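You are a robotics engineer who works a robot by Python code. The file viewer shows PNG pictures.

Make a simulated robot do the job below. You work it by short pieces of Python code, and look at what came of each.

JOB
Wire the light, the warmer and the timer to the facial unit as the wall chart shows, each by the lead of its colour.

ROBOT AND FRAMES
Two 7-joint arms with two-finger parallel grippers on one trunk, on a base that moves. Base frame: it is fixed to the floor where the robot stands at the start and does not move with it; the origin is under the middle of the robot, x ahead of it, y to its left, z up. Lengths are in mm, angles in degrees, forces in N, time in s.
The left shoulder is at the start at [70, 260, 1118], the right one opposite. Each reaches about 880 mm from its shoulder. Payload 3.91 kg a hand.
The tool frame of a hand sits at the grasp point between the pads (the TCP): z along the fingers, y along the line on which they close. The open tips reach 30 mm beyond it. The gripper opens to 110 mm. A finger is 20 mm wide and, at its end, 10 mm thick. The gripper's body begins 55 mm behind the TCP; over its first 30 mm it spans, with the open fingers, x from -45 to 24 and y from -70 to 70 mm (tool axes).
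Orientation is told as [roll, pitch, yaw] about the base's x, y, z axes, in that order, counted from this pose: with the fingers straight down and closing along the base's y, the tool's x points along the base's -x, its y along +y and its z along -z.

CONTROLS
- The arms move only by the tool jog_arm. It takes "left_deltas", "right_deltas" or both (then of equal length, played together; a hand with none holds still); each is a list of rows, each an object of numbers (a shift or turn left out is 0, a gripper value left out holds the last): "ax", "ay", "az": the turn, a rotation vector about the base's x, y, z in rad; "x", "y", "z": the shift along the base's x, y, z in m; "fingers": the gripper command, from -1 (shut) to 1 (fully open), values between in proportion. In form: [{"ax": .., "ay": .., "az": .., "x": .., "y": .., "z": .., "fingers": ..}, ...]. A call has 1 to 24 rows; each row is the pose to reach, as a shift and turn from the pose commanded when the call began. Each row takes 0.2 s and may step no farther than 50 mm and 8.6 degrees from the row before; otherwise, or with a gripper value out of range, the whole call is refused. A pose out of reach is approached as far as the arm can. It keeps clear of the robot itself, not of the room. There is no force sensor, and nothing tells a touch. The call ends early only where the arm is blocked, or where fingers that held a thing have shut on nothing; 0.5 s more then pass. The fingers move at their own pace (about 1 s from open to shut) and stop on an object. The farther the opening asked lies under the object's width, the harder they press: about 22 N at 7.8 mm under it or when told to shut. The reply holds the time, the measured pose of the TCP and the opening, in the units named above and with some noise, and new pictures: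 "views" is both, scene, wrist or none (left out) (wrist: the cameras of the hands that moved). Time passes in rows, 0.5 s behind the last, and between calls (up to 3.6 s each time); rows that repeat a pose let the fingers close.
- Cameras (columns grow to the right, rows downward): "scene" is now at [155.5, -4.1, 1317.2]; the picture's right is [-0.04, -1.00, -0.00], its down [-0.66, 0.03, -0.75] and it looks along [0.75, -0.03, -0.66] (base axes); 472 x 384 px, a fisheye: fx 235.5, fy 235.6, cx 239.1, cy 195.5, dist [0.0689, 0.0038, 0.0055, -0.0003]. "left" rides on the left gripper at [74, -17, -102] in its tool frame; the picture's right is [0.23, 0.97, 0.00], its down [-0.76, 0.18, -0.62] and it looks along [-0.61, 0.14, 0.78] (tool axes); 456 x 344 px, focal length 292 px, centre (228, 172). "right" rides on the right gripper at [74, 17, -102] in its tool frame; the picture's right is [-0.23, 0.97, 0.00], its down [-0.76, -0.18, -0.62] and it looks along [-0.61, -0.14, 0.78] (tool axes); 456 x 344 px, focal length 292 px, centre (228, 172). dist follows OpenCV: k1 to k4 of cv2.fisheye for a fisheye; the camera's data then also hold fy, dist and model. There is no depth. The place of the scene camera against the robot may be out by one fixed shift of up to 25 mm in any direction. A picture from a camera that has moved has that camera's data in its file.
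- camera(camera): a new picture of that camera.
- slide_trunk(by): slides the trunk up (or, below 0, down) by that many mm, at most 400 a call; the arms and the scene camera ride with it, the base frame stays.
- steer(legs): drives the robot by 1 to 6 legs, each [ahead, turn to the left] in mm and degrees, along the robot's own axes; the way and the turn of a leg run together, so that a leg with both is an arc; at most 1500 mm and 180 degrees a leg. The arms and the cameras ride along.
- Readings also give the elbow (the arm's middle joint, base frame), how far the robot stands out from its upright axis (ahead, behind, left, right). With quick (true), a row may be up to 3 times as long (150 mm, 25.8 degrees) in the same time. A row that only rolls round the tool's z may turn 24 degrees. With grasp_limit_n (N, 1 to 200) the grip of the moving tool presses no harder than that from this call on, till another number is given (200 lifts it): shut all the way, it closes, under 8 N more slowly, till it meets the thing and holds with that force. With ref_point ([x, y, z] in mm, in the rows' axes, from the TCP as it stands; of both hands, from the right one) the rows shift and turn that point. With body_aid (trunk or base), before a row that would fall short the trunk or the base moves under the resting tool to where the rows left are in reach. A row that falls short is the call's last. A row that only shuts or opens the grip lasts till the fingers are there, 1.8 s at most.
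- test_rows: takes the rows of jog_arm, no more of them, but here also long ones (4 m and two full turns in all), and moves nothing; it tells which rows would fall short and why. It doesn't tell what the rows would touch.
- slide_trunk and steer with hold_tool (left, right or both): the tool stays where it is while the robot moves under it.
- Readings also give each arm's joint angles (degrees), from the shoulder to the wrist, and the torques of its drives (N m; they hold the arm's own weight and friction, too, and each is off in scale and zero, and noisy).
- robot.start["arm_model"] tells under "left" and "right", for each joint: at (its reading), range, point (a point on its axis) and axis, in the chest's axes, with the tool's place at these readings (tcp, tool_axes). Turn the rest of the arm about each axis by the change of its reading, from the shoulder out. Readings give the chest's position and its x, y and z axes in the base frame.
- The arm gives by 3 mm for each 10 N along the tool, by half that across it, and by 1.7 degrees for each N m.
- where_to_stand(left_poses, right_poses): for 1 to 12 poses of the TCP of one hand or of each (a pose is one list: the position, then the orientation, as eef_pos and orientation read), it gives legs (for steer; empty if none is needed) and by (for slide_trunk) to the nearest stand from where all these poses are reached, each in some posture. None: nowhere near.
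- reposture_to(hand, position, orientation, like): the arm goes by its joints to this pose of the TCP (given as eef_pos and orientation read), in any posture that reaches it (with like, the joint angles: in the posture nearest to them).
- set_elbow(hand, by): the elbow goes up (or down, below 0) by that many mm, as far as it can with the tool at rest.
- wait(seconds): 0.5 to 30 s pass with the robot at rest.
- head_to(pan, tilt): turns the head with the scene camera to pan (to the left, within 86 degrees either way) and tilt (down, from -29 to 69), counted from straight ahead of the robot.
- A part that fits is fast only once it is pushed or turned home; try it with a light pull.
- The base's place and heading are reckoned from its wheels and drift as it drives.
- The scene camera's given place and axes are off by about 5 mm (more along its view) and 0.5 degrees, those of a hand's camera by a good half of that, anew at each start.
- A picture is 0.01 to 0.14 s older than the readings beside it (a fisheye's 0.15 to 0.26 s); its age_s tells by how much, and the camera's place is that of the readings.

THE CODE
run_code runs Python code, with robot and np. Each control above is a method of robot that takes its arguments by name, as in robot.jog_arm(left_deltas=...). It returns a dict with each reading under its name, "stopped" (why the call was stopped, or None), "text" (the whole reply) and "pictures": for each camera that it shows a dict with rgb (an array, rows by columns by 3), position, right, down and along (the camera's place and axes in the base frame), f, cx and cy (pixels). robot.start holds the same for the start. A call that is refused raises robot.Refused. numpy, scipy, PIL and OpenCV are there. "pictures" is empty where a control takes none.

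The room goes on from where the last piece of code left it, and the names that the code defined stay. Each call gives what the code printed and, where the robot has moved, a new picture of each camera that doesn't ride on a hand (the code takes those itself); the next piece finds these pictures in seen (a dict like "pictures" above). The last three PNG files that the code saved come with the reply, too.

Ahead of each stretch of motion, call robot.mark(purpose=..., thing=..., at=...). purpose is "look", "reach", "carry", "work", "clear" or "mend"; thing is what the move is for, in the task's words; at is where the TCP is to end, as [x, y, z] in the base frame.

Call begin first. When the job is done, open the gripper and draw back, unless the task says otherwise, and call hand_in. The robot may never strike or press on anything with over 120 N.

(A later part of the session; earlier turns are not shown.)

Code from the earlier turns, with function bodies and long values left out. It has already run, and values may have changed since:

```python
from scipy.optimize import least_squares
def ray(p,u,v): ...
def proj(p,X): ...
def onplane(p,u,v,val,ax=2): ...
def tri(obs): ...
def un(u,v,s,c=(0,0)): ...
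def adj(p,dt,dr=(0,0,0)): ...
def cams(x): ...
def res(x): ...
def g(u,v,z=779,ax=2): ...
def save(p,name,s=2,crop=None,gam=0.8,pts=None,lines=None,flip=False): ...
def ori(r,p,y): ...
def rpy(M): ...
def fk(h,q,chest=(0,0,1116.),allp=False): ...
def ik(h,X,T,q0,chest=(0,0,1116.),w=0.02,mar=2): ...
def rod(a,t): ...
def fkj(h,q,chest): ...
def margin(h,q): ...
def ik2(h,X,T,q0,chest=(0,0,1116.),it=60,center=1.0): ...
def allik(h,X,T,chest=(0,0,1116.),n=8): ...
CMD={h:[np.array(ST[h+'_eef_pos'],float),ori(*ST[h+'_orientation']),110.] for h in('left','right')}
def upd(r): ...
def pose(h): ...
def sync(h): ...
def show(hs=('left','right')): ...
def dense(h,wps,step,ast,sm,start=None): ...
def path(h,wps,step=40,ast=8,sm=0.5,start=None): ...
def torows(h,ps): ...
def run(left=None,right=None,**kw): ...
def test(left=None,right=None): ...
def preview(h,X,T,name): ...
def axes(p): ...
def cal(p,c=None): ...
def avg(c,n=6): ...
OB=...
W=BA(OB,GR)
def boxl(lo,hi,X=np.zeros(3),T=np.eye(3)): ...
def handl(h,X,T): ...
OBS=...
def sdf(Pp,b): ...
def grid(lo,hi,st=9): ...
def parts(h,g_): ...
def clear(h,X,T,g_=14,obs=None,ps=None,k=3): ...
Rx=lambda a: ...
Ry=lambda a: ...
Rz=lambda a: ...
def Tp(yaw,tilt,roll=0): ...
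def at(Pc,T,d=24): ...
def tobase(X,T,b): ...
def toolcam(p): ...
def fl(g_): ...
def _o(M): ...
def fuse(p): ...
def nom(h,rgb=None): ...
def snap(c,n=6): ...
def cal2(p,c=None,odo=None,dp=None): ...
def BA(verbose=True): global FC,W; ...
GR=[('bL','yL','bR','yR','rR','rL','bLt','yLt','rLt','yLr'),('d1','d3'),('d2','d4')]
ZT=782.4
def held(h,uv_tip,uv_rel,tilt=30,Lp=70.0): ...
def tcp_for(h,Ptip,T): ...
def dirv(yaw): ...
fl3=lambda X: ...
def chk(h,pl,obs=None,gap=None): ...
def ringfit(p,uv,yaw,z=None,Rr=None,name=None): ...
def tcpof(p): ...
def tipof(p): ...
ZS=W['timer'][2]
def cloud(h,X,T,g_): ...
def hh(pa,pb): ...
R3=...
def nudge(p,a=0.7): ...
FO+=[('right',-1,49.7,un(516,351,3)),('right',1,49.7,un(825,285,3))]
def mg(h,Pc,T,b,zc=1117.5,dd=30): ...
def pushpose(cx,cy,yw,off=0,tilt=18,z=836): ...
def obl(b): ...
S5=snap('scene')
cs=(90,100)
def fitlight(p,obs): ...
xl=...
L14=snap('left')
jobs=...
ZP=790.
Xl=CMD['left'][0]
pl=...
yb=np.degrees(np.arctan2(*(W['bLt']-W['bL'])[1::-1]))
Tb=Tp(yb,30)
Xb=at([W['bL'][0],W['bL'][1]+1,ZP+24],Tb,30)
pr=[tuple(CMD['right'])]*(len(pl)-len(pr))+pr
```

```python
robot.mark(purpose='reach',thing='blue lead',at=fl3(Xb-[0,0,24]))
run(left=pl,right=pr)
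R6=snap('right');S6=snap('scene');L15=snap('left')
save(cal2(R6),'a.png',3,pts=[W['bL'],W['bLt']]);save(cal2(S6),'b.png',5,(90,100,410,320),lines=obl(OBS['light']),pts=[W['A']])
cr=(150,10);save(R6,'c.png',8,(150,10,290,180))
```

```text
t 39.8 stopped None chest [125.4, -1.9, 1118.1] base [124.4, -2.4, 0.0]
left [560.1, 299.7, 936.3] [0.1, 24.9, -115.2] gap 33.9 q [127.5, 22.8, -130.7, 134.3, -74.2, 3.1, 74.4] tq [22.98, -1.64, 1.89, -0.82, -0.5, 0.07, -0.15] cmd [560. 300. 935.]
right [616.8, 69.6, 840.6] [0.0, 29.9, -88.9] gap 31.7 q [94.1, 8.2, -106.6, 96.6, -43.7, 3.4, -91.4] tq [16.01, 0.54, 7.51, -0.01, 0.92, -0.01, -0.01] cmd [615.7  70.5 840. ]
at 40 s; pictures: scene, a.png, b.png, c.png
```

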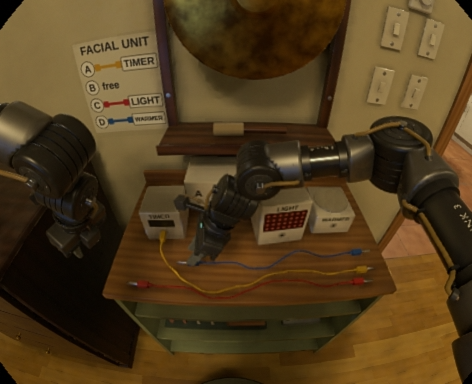

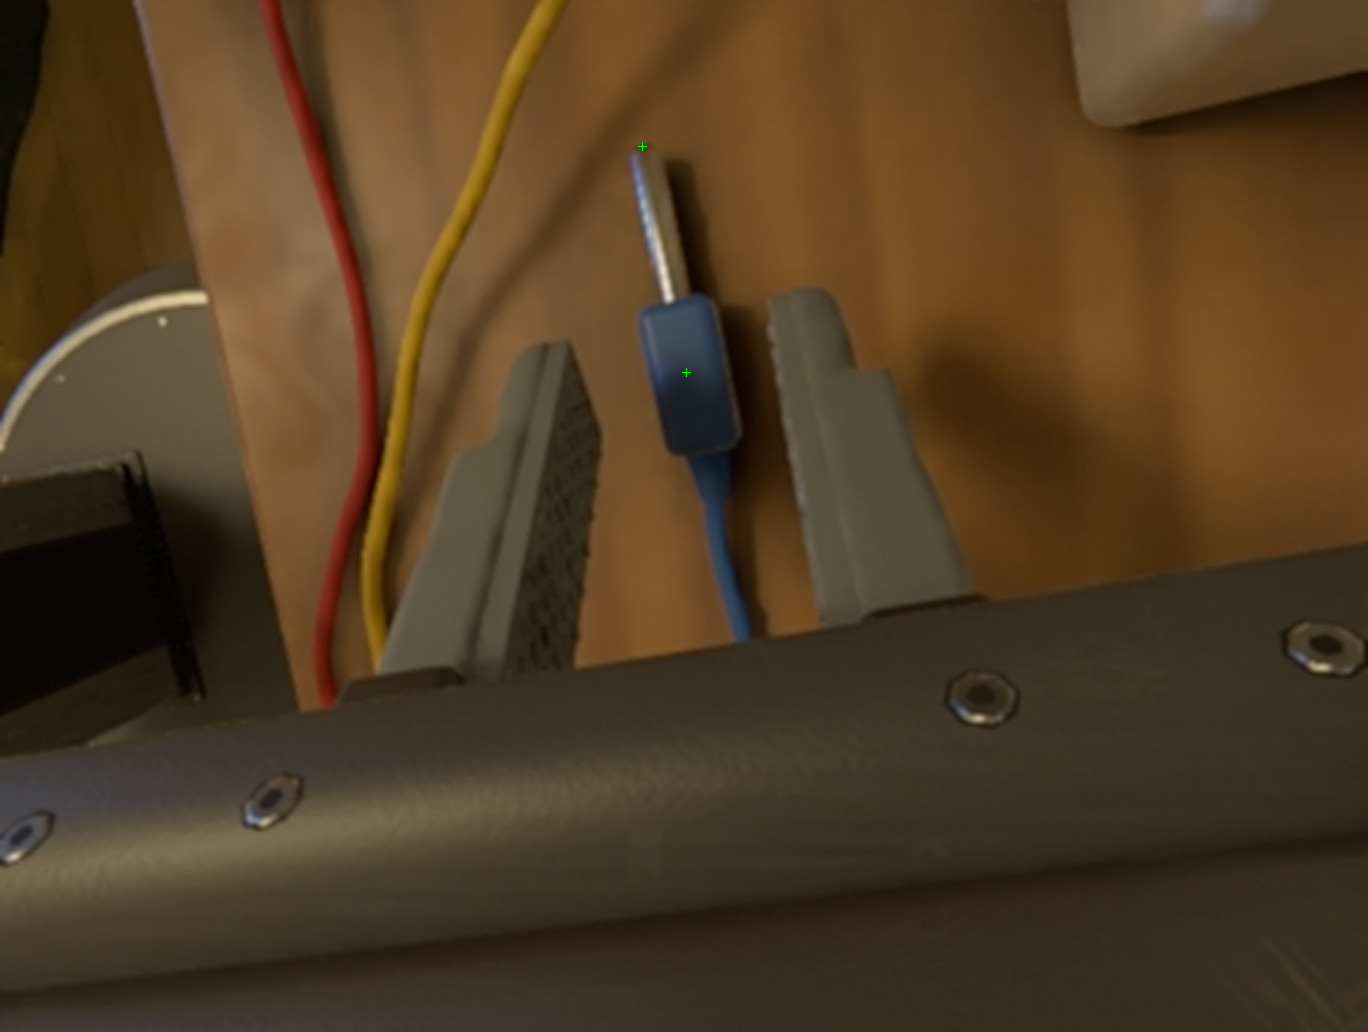

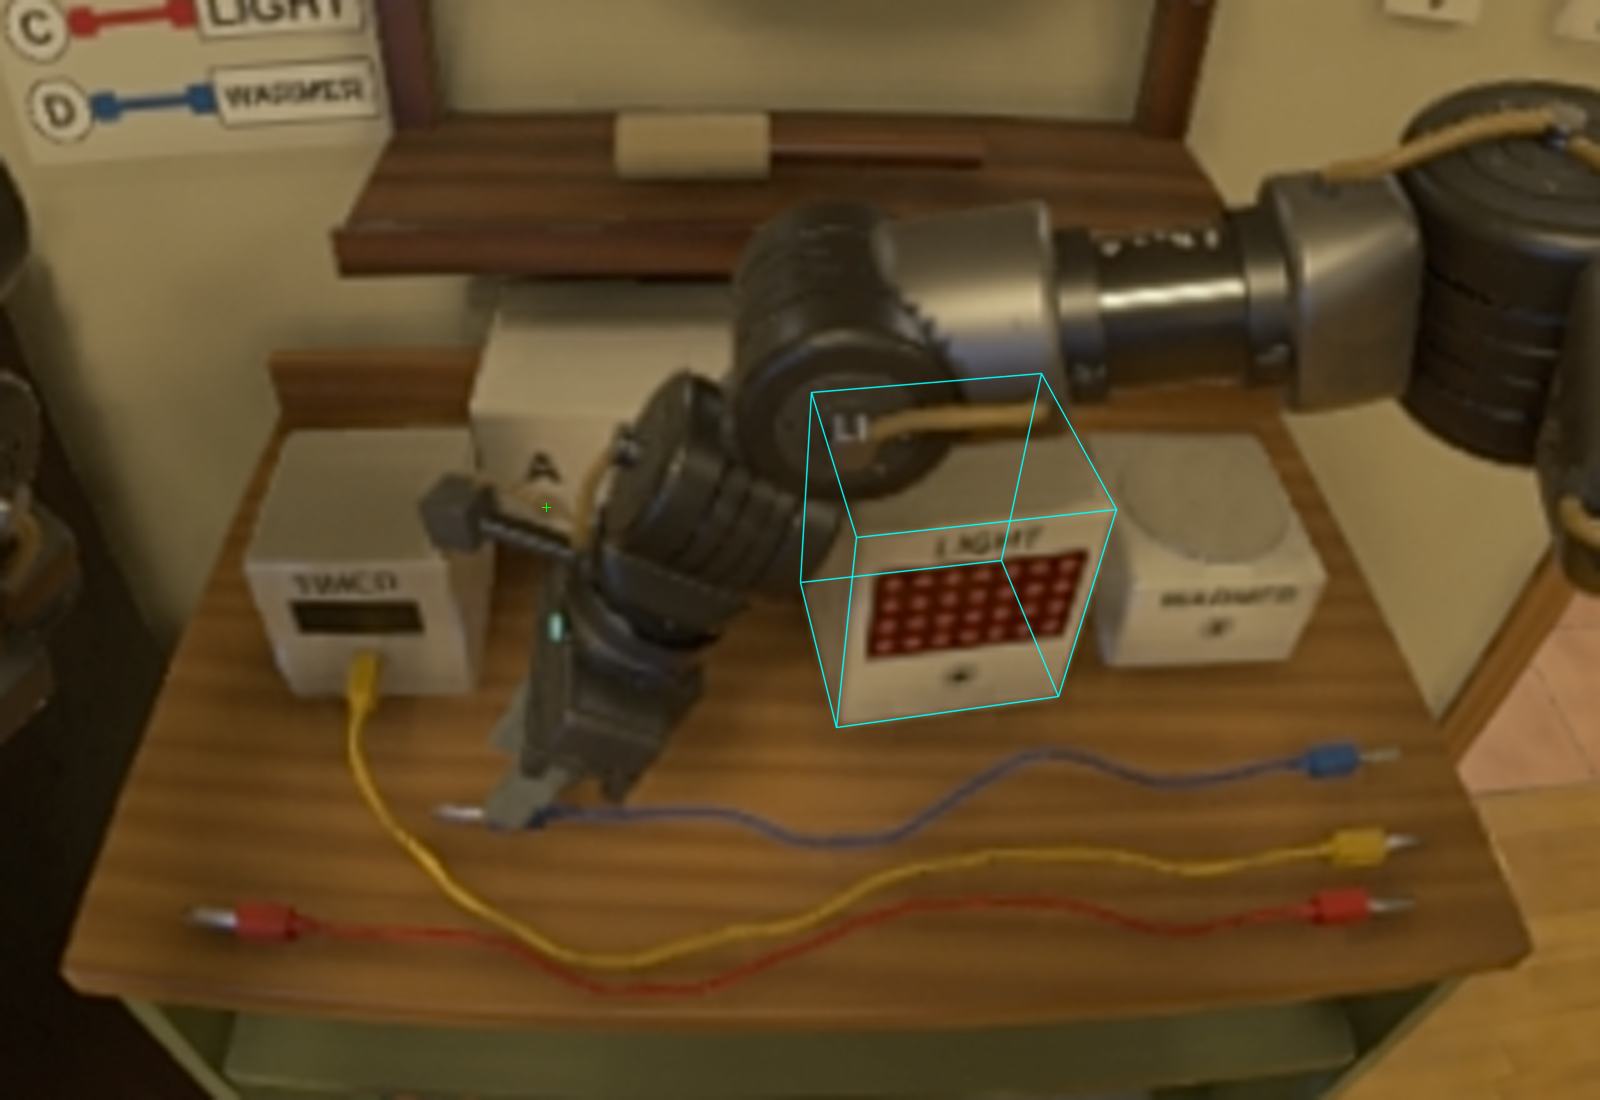

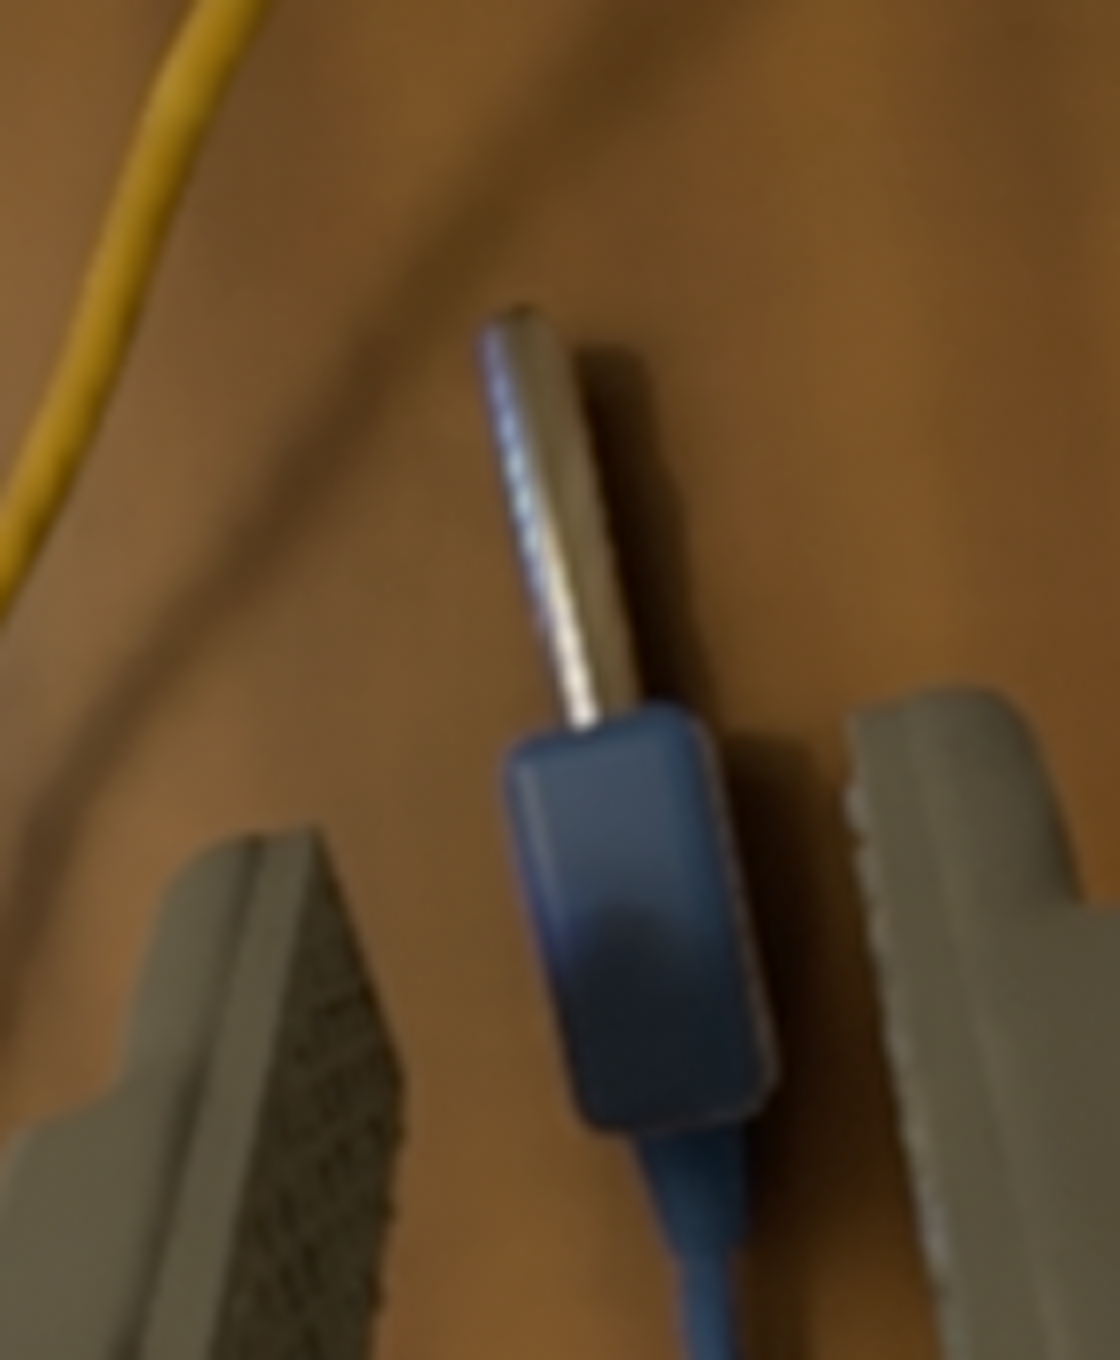

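```python
OB['bLt']+=[(R6,un(517,308,8,cr))];OB['bL']+=[(R6,un(642,918,8,cr))]
FO+=[('right',-1,31.7,un(319,825,8,cr)),('right',1,31.7,un(845,712,8,cr))]
BA(('bL','bLt','timer','A','yR','rR','rL'))
def plugat(p,uv_tip,uv_ctr,uv_rel):
    c=cal2(p);a,b,e=[onplane(c,*uv,ZP) for uv in(uv_tip,uv_ctr,uv_rel)];yw=np.degrees(np.arctan2(*(a-e)[1::-1]))
    print('plug',b,'yaw %.1f len %.1f tip %.1f'%(yw,np.linalg.norm(a-e),np.linalg.norm(a-b)));return b,yw
def grasp(h,p,b,yw,thing,g_=30):
    nudge(p,0.7);T_=Tp(yw,30);X_=at(b+1.0*dirv(yw),T_,30)
    robot.mark(purpose='reach',thing=thing,at=fl3(X_))
    run(**{h:path(h,[(X_,T_,g_)],step=15,sm=0.3)+[(X_,T_,0)]})
    return snap(h)
b,yw=plugat(R6,un(517,308,8,cr),un(642,918,8,cr),un(708,1255,8,cr))
R7=grasp('right',R6,b,yw,'blue lead');save(R7,'a.png',8,(150,10,290,180))
def wp(P_,yaw,roll=0,g_=None,tilt=30,st=None):
    T_=Tp(yaw,tilt,roll);return (at(P_,T_,30),T_,g_)+((st,) if st else ())
pr=path('right',[wp((620,78,825),80),wp((632,-10,850),35),wp((614,-100,850),5),wp((628,-200,842),-25),wp((655,-305,815),-62),wp((659,-330,ZP+6),-68),wp((659,-331,ZP+.5),-68,st=8)])
chk('right',pr);r=test(right=pr)
```

```text
scene [12.9 -0.4 14.1] [-0.53, 0.23, -0.56]
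left [-3.3 -0.7  4. ] [0.19, -0.07, -0.74]
right [0.1 1.1 1.4] [-0.05, 0.36, 0.07]
2cost 135.39748019054642 127 fc [ 9.9  0.8 28.4] {0: array([-2.3, -1.1, -0. ]), 1: array([0., 0., 0.])}
timer [684.7 170.1 817.9] [0.7 0.3 1.4] [0.4 0.5 0.1 0.2 0.1 0.2]
A [814.5  82.4 817.1] [1.1 0.5 1.7] [0.2 0.2 0.3 0.1]
bL [615.4  84.2 790.9] [0.3 0.4 1. ] [0.3 0.5 0.1 0.1 0.2 0.8 0.4]
yR [ 569.8 -356.3  789.9] [1.3 1.  1.2] [0.2 0.2 0.1]
rR [ 537.4 -333.1  789.7] [1.2 1.  1.2] [0.3 0.1 0.2]
bLt [614.3 128.2 788.9] [0.3 0.3 1. ] [0.8 0.2 0.5 0.6 0.3]
rL [549.  204.9 789.8] [1.1 1.  1.2] [0. 0.]
plug [615.9  83.8 790. ] yaw 91.4 len 69.8 tip 44.1
offset [ 1.4 -0.6  0.5] [-0.  -0.  -0.2]
t 41.5 stopped None chest [124.9, -0.1, 1117.3] base [124.4, -2.4, 0.0]
right [617.0, 69.4, 814.0] [-0.1, 29.9, -88.5] gap 14.1 q [92.1, 7.6, -109.2, 94.9, -41.2, 2.8, -93.6] tq [16.43, 0.79, 7.81, 0.13, 0.81, 0.08, 0.0] cmd [616.2  69.8 816. ]
right clearance [(12, 'body', 'light', 18), (13, 'body', 'warmer', 22), (14, 'body', 'warmer', 21), (15, 'body', 'light', 20)] 23
every row is in reach
at 42 s; pictures: scene, a.png
```

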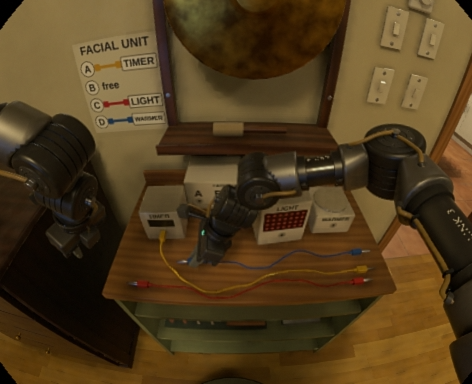

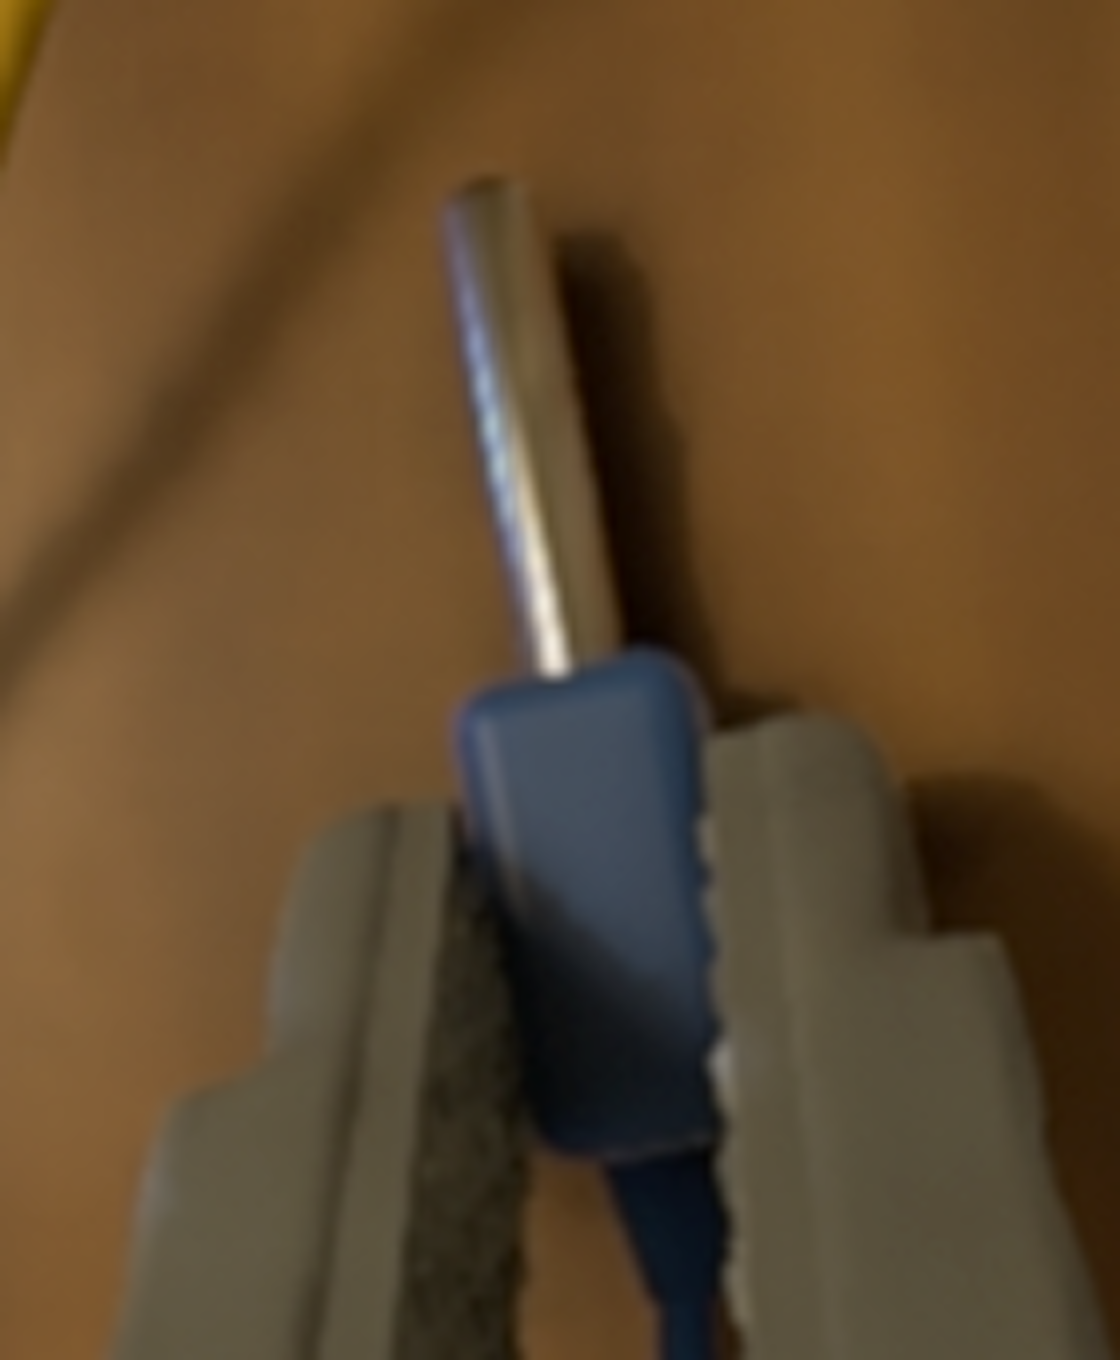

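```python
held('right',un(483,180,8,cr),un(686,1305,8,cr))
robot.mark(purpose='carry',thing='blue lead',at=fl3(pr[-1][0]))
run(right=pr)
R8=snap('right');S7=snap('scene')
save(cal2(R8),'a.png',3,pts=[W['bR'],W['yR'],W['rR'],W['warm']]);save(cal2(S7),'b.png',5,(90,100,410,320))
```

```text
tip [38.6  0.8 50.4] rel [-22.1  -0.4  15.4] height over finger tip centre 1.6, ahead 43.6
t 46.8 stopped None chest [125.6, -0.3, 1116.9] base [124.4, -2.4, 0.0]
right [653.0, -316.7, 813.6] [-0.2, 29.9, 111.9] gap 14.1 q [107.0, 18.2, -136.0, 106.6, -73.6, -9.2, 62.7] tq [15.57, -0.28, 4.44, -0.7, -0.75, -0.16, 0.06] cmd [ 653.4 -317.1  816.5]
at 47 s; pictures: scene, a.png, b.png
```

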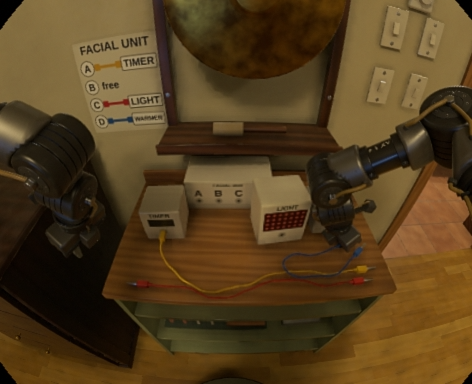

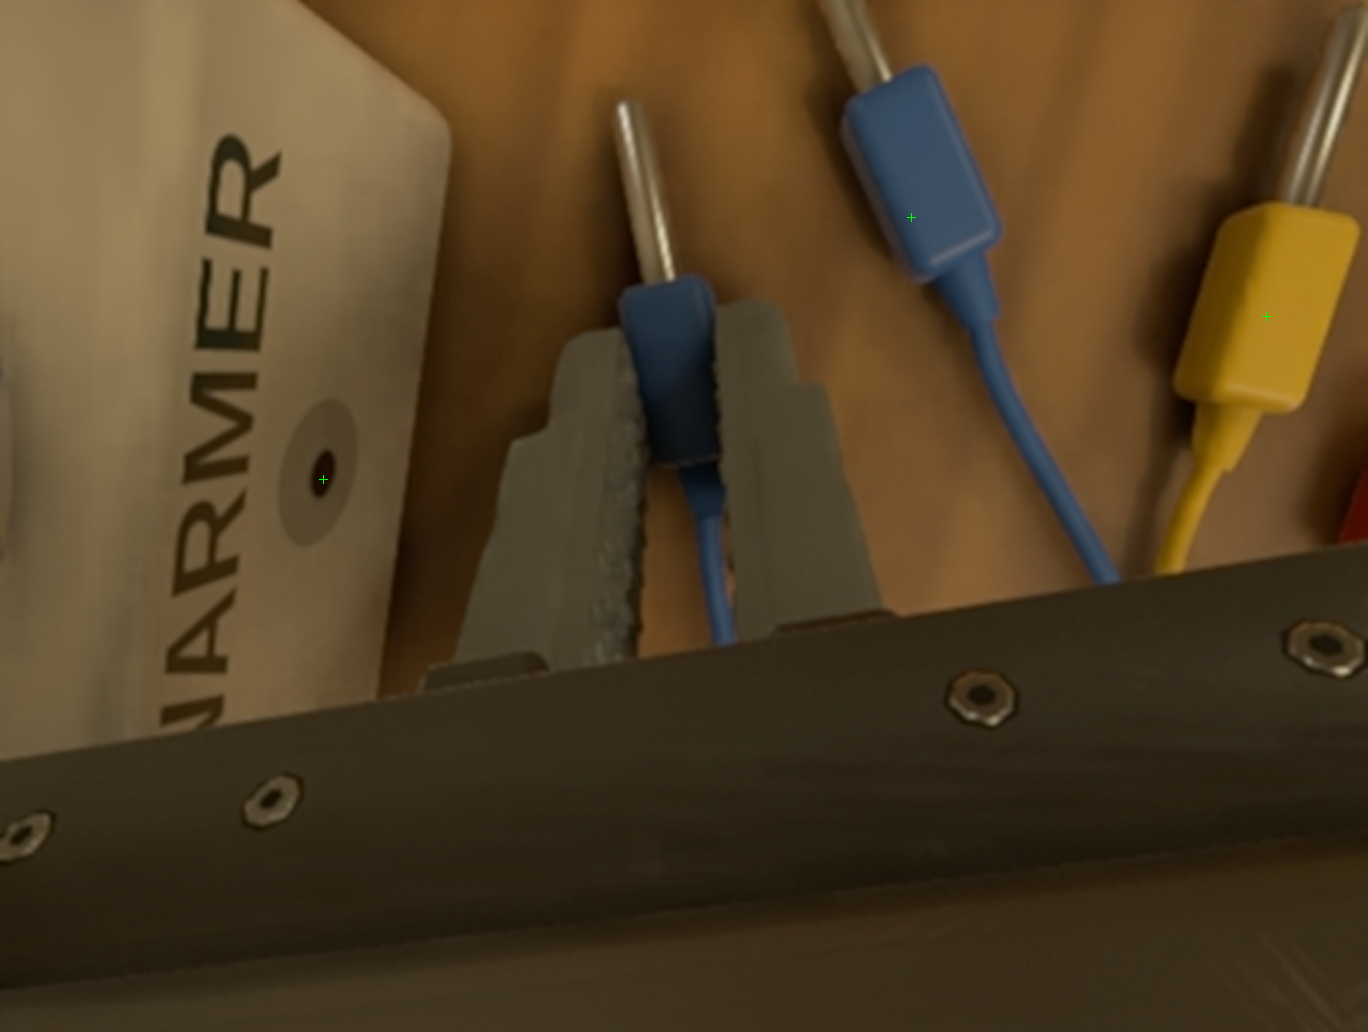

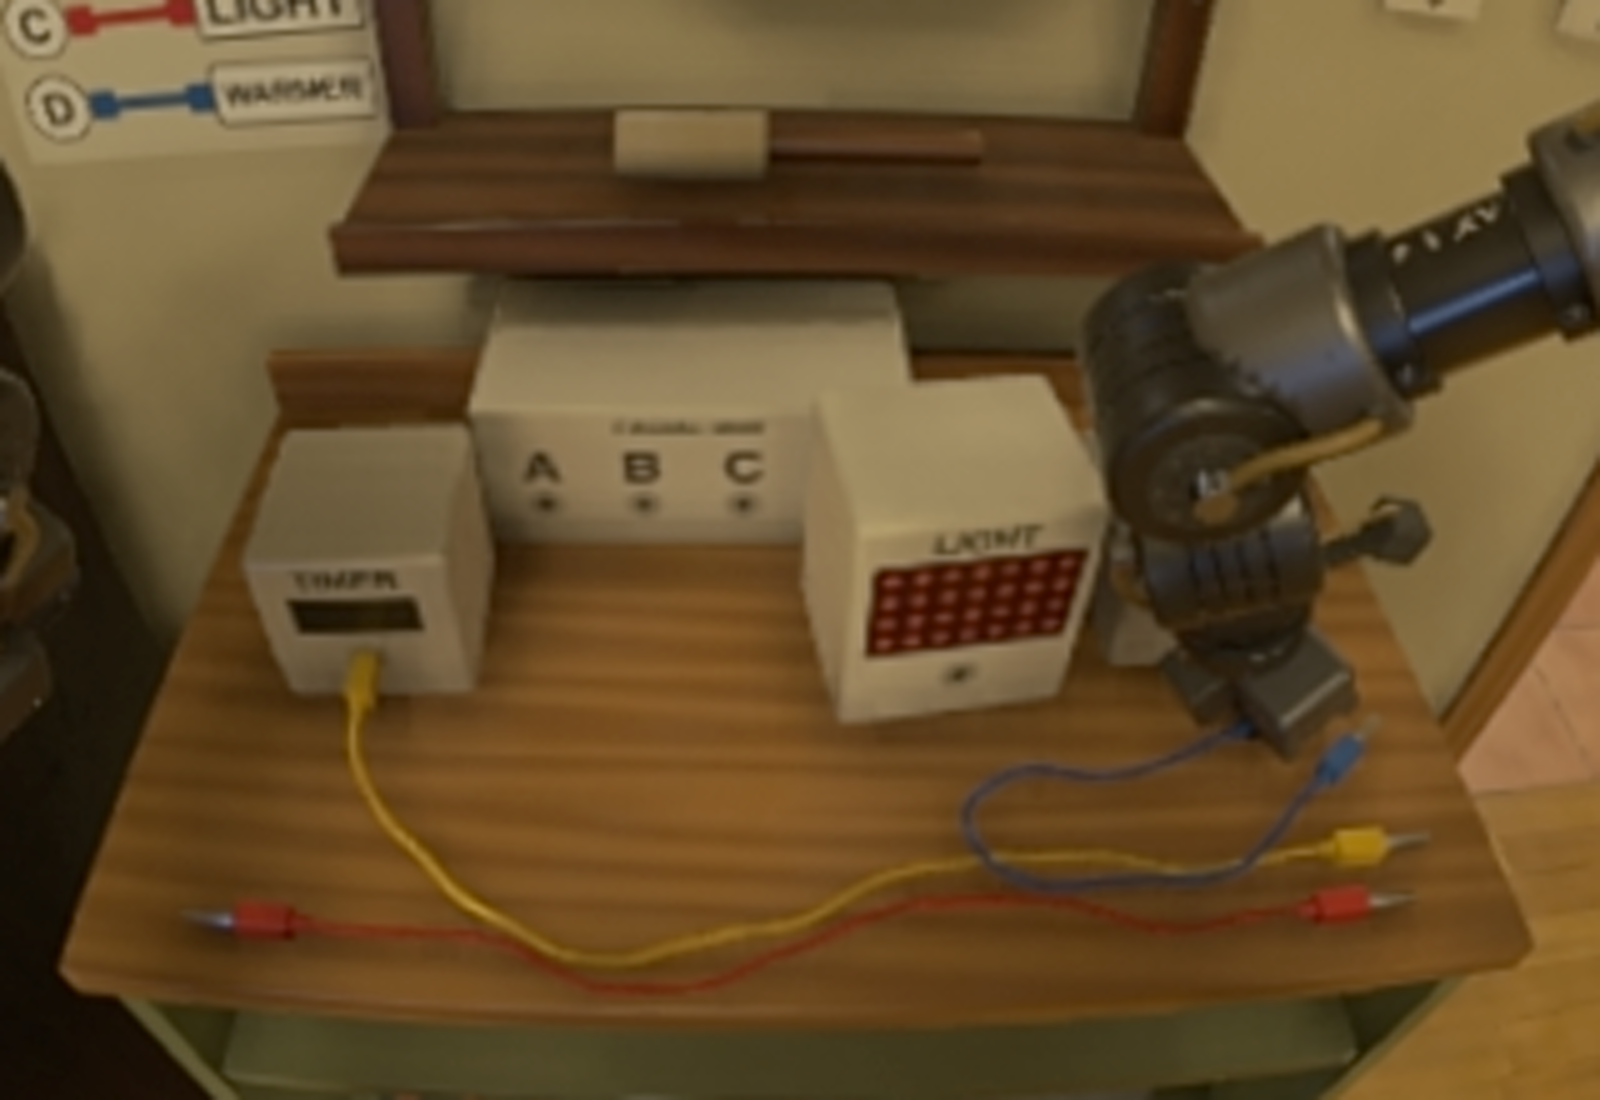

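```python
OB['warm']+=[(R8,un(323,473,3))];OB['yR']+=[(R8,un(1267,308,3))]
OB['A']+=[(S7,un(546,503,5,cs))];OB['B']=[(S7,un(644,503,5,cs)),(R3,un(965,50,3))];OB['C']=[(S7,un(744,503,5,cs)),(R3,un(1034,217,3))]
GR.append(('A','B','C'));GR.append(('timer','warm','light'))
BA(('timer','A','B','C','warm','yR','rR','rL'))
ringfit(R8,un(320,473,3),-1.4,z=ZS)
nudge(R8,0.5)
X0,T0,_=CMD['right']
pg=wp(W['yR']*[1,1,0]+[0,-1,ZP+24],-90.5,g_=25)
pr=[(X0,T0,28)]+path('right',[(X0+[-4,4,30],T0,28),(pg[0]+[25,10,14],Tp(-86,30),25),pg],step=30,start=(X0,T0,28))
chk('right',pr);r=test(right=pr)
if 'every row' in r['text']:
    robot.mark(purpose='reach',thing='yellow lead',at=fl3(pg[0]-[0,0,24]))
    run(right=pr);R9=snap('right');save(R9,'a.png',2);save(R9,'b.png',8,(150,10,290,180))
```

```text
scene [12.4 -0.3 13.4] [-0.51, 0.28, -0.61]
left [-3.3 -0.5  4. ] [0.21, -0.08, -0.75]
right [0.2 1.2 1.3] [-0.08, 0.32, 0.07]
2cost 143.3784630362825 141 fc [ 9.8  0.8 28.3] {0: array([-2.4, -1.2,  0. ]), 1: array([0., 0., 0.])}
timer [685.2 169.9 817. ] [0.5 0.3 1.1] [0.5 0.4 0.1 0.2 0.2 0.2]
A [814.4  82.4 817.5] [1.  0.4 1.6] [0.2 0.2 0.3 0.1 0.3]
warm [ 705.3 -306.9  816.4] [0.7 0.5 1.2] [0.  0.1 0.3 0. ]
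yR [ 570.  -357.1  790. ] [0.5 0.5 1. ] [0.2 0.3 0.1 0. ]
rR [ 537.5 -333.8  789.8] [0.8 0.7 1.1] [0.3 0.1 0.1]
rL [548.7 204.7 789.8] [1.1 1.  1.1] [0. 0.]
B [815.1  22.2 817.3] [0.8 0.7 1.7] [0.3 0.1]
C [813.7 -36.4 817.4] [0.8 0.6 1.7] [0.5 0.2]
ring [ 704.9 -307.6  818.1] R 10.93 n 90 med res 0.15 px [106.5 157.1]
offset [-0.  -0.9 -2.1] [ 0.1 -0.1 -0. ]
right clearance [(12, 'body', 'warmer', 0), (15, 'body', 'warmer', 1), (19, 'body', 'light', 0), (19, 'body', 'light', 1)] 8
every row is in reach
t 49.0 stopped None chest [126.3, 0.6, 1118.2] base [124.4, -2.4, 0.0]
right [571.6, -342.3, 841.7] [-0.2, 29.8, 89.4] gap 25.0 q [111.7, 21.5, -136.9, 119.8, -77.0, 0.4, 90.2] tq [14.34, -0.29, 3.94, -0.01, -0.84, 0.16, 0.01] cmd [ 570.1 -343.1  840. ]
at 49 s; pictures: scene, a.png, b.png
```

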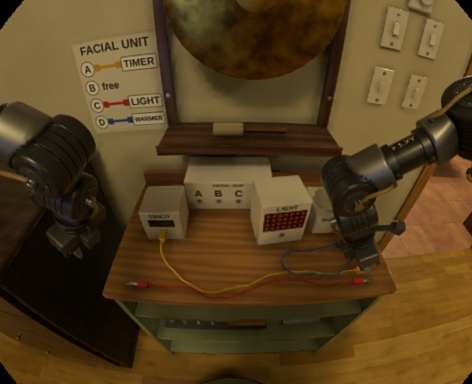

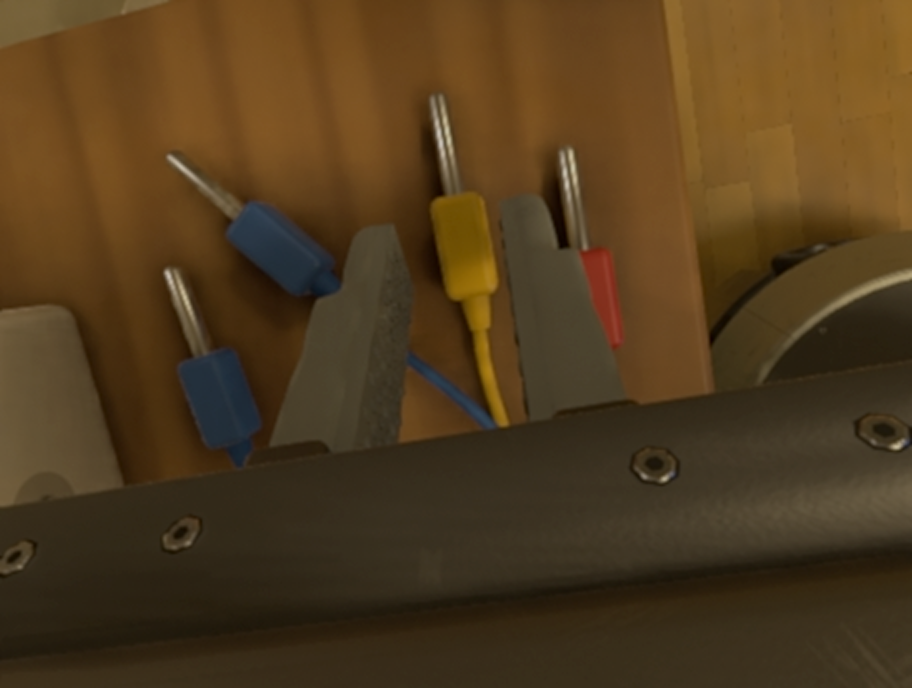

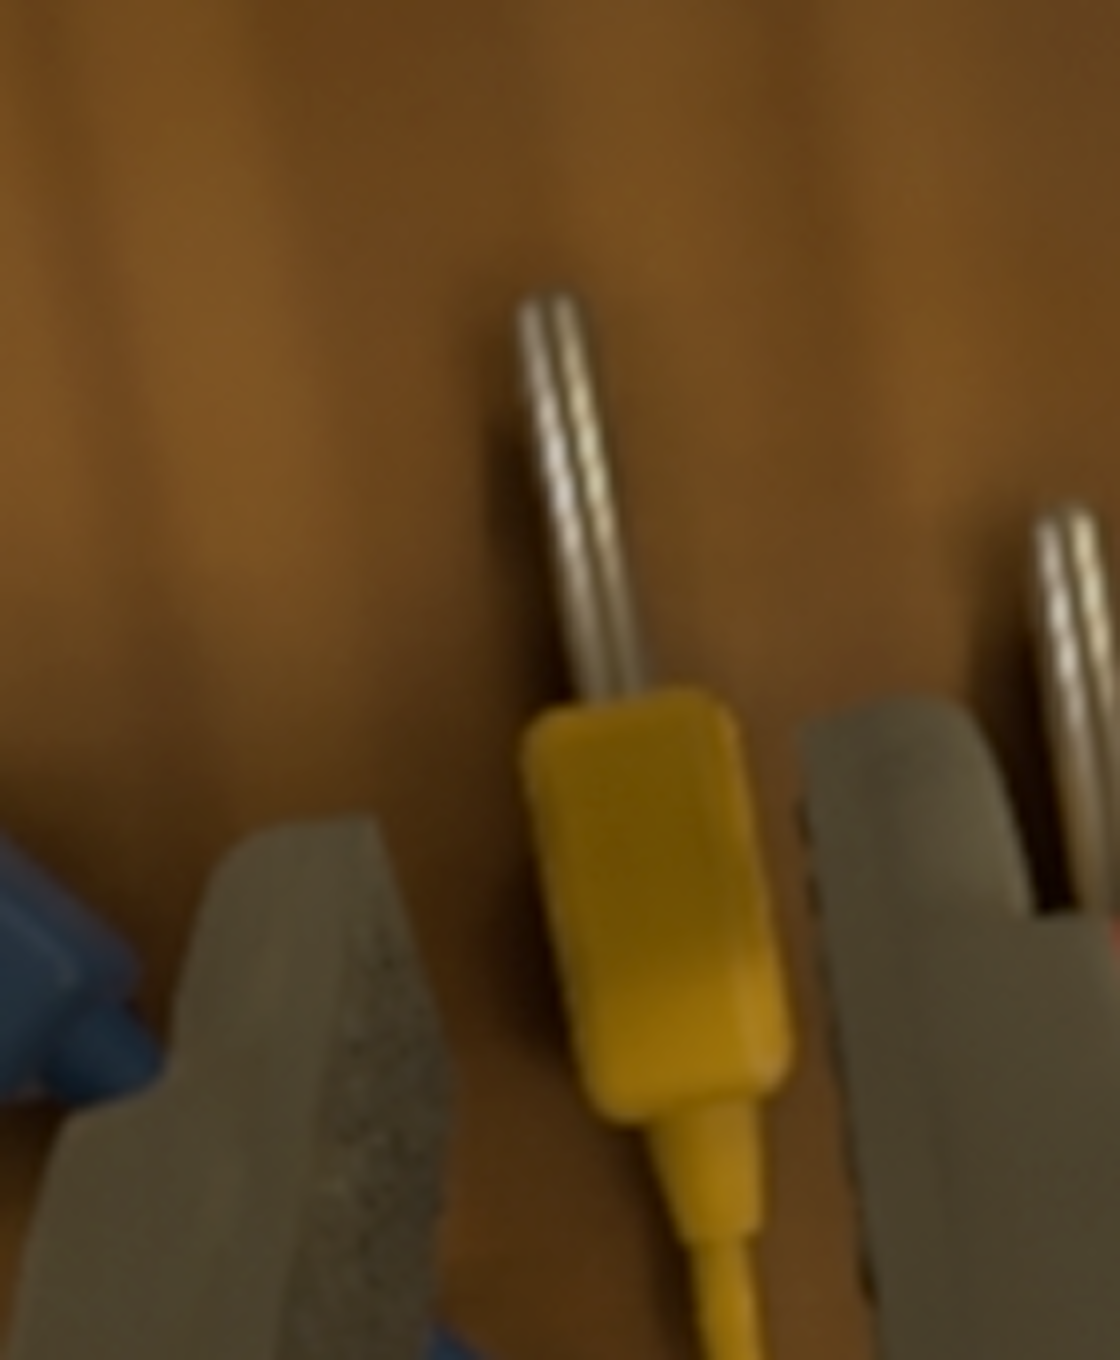

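```python
b,yw=plugat(R9,un(550,288,8,cr),un(657,903,8,cr),un(722,1243,8,cr))
R10=grasp('right',R9,b,yw,'yellow lead',25);save(R10,'a.png',8,(150,10,290,180))
pr=path('right',[wp((562,-357,812),-92),wp((518,-348,840),-92),wp((502,-305,915),-75)],step=34)
r=test(right=pr)
if 'every row' in r['text']:
    robot.mark(purpose='carry',thing='yellow lead',at=[745,70,840])
    run(right=pr);S8=snap('scene');save(cal2(S8),'b.png',5,(90,100,410,340));R11=snap('right');save(R11,'c.png',2)
```

```text
plug [ 570.4 -357.1  790. ] yaw -91.5 len 70.2 tip 44.2
offset [0.6 0.5 1.4] [ 0.2 -0.1 -0. ]
t 50.4 stopped None chest [126.4, 0.5, 1118.2] base [124.4, -2.4, 0.0]
right [568.3, -340.9, 815.9] [0.0, 30.1, 88.7] gap 13.9 q [108.0, 20.6, -137.5, 117.7, -76.5, -1.6, 91.3] tq [14.8, -0.44, 4.1, -0.28, -0.8, 0.04, 0.0] cmd [ 570.8 -343.1  816. ]
every row is in reach
t 52.6 stopped None chest [126.2, -0.2, 1118.5] base [124.5, -2.4, 0.0]
right [496.2, -289.2, 939.7] [1.2, 30.1, 105.2] gap 13.8 q [138.7, 2.0, -146.6, 143.7, -52.3, 6.6, 98.3] tq [10.35, 1.3, 1.39, -0.66, -0.9, 0.15, 0.08] cmd [ 498.1 -290.5  941. ]
at 53 s; pictures: scene, a.png, b.png, c.png
```

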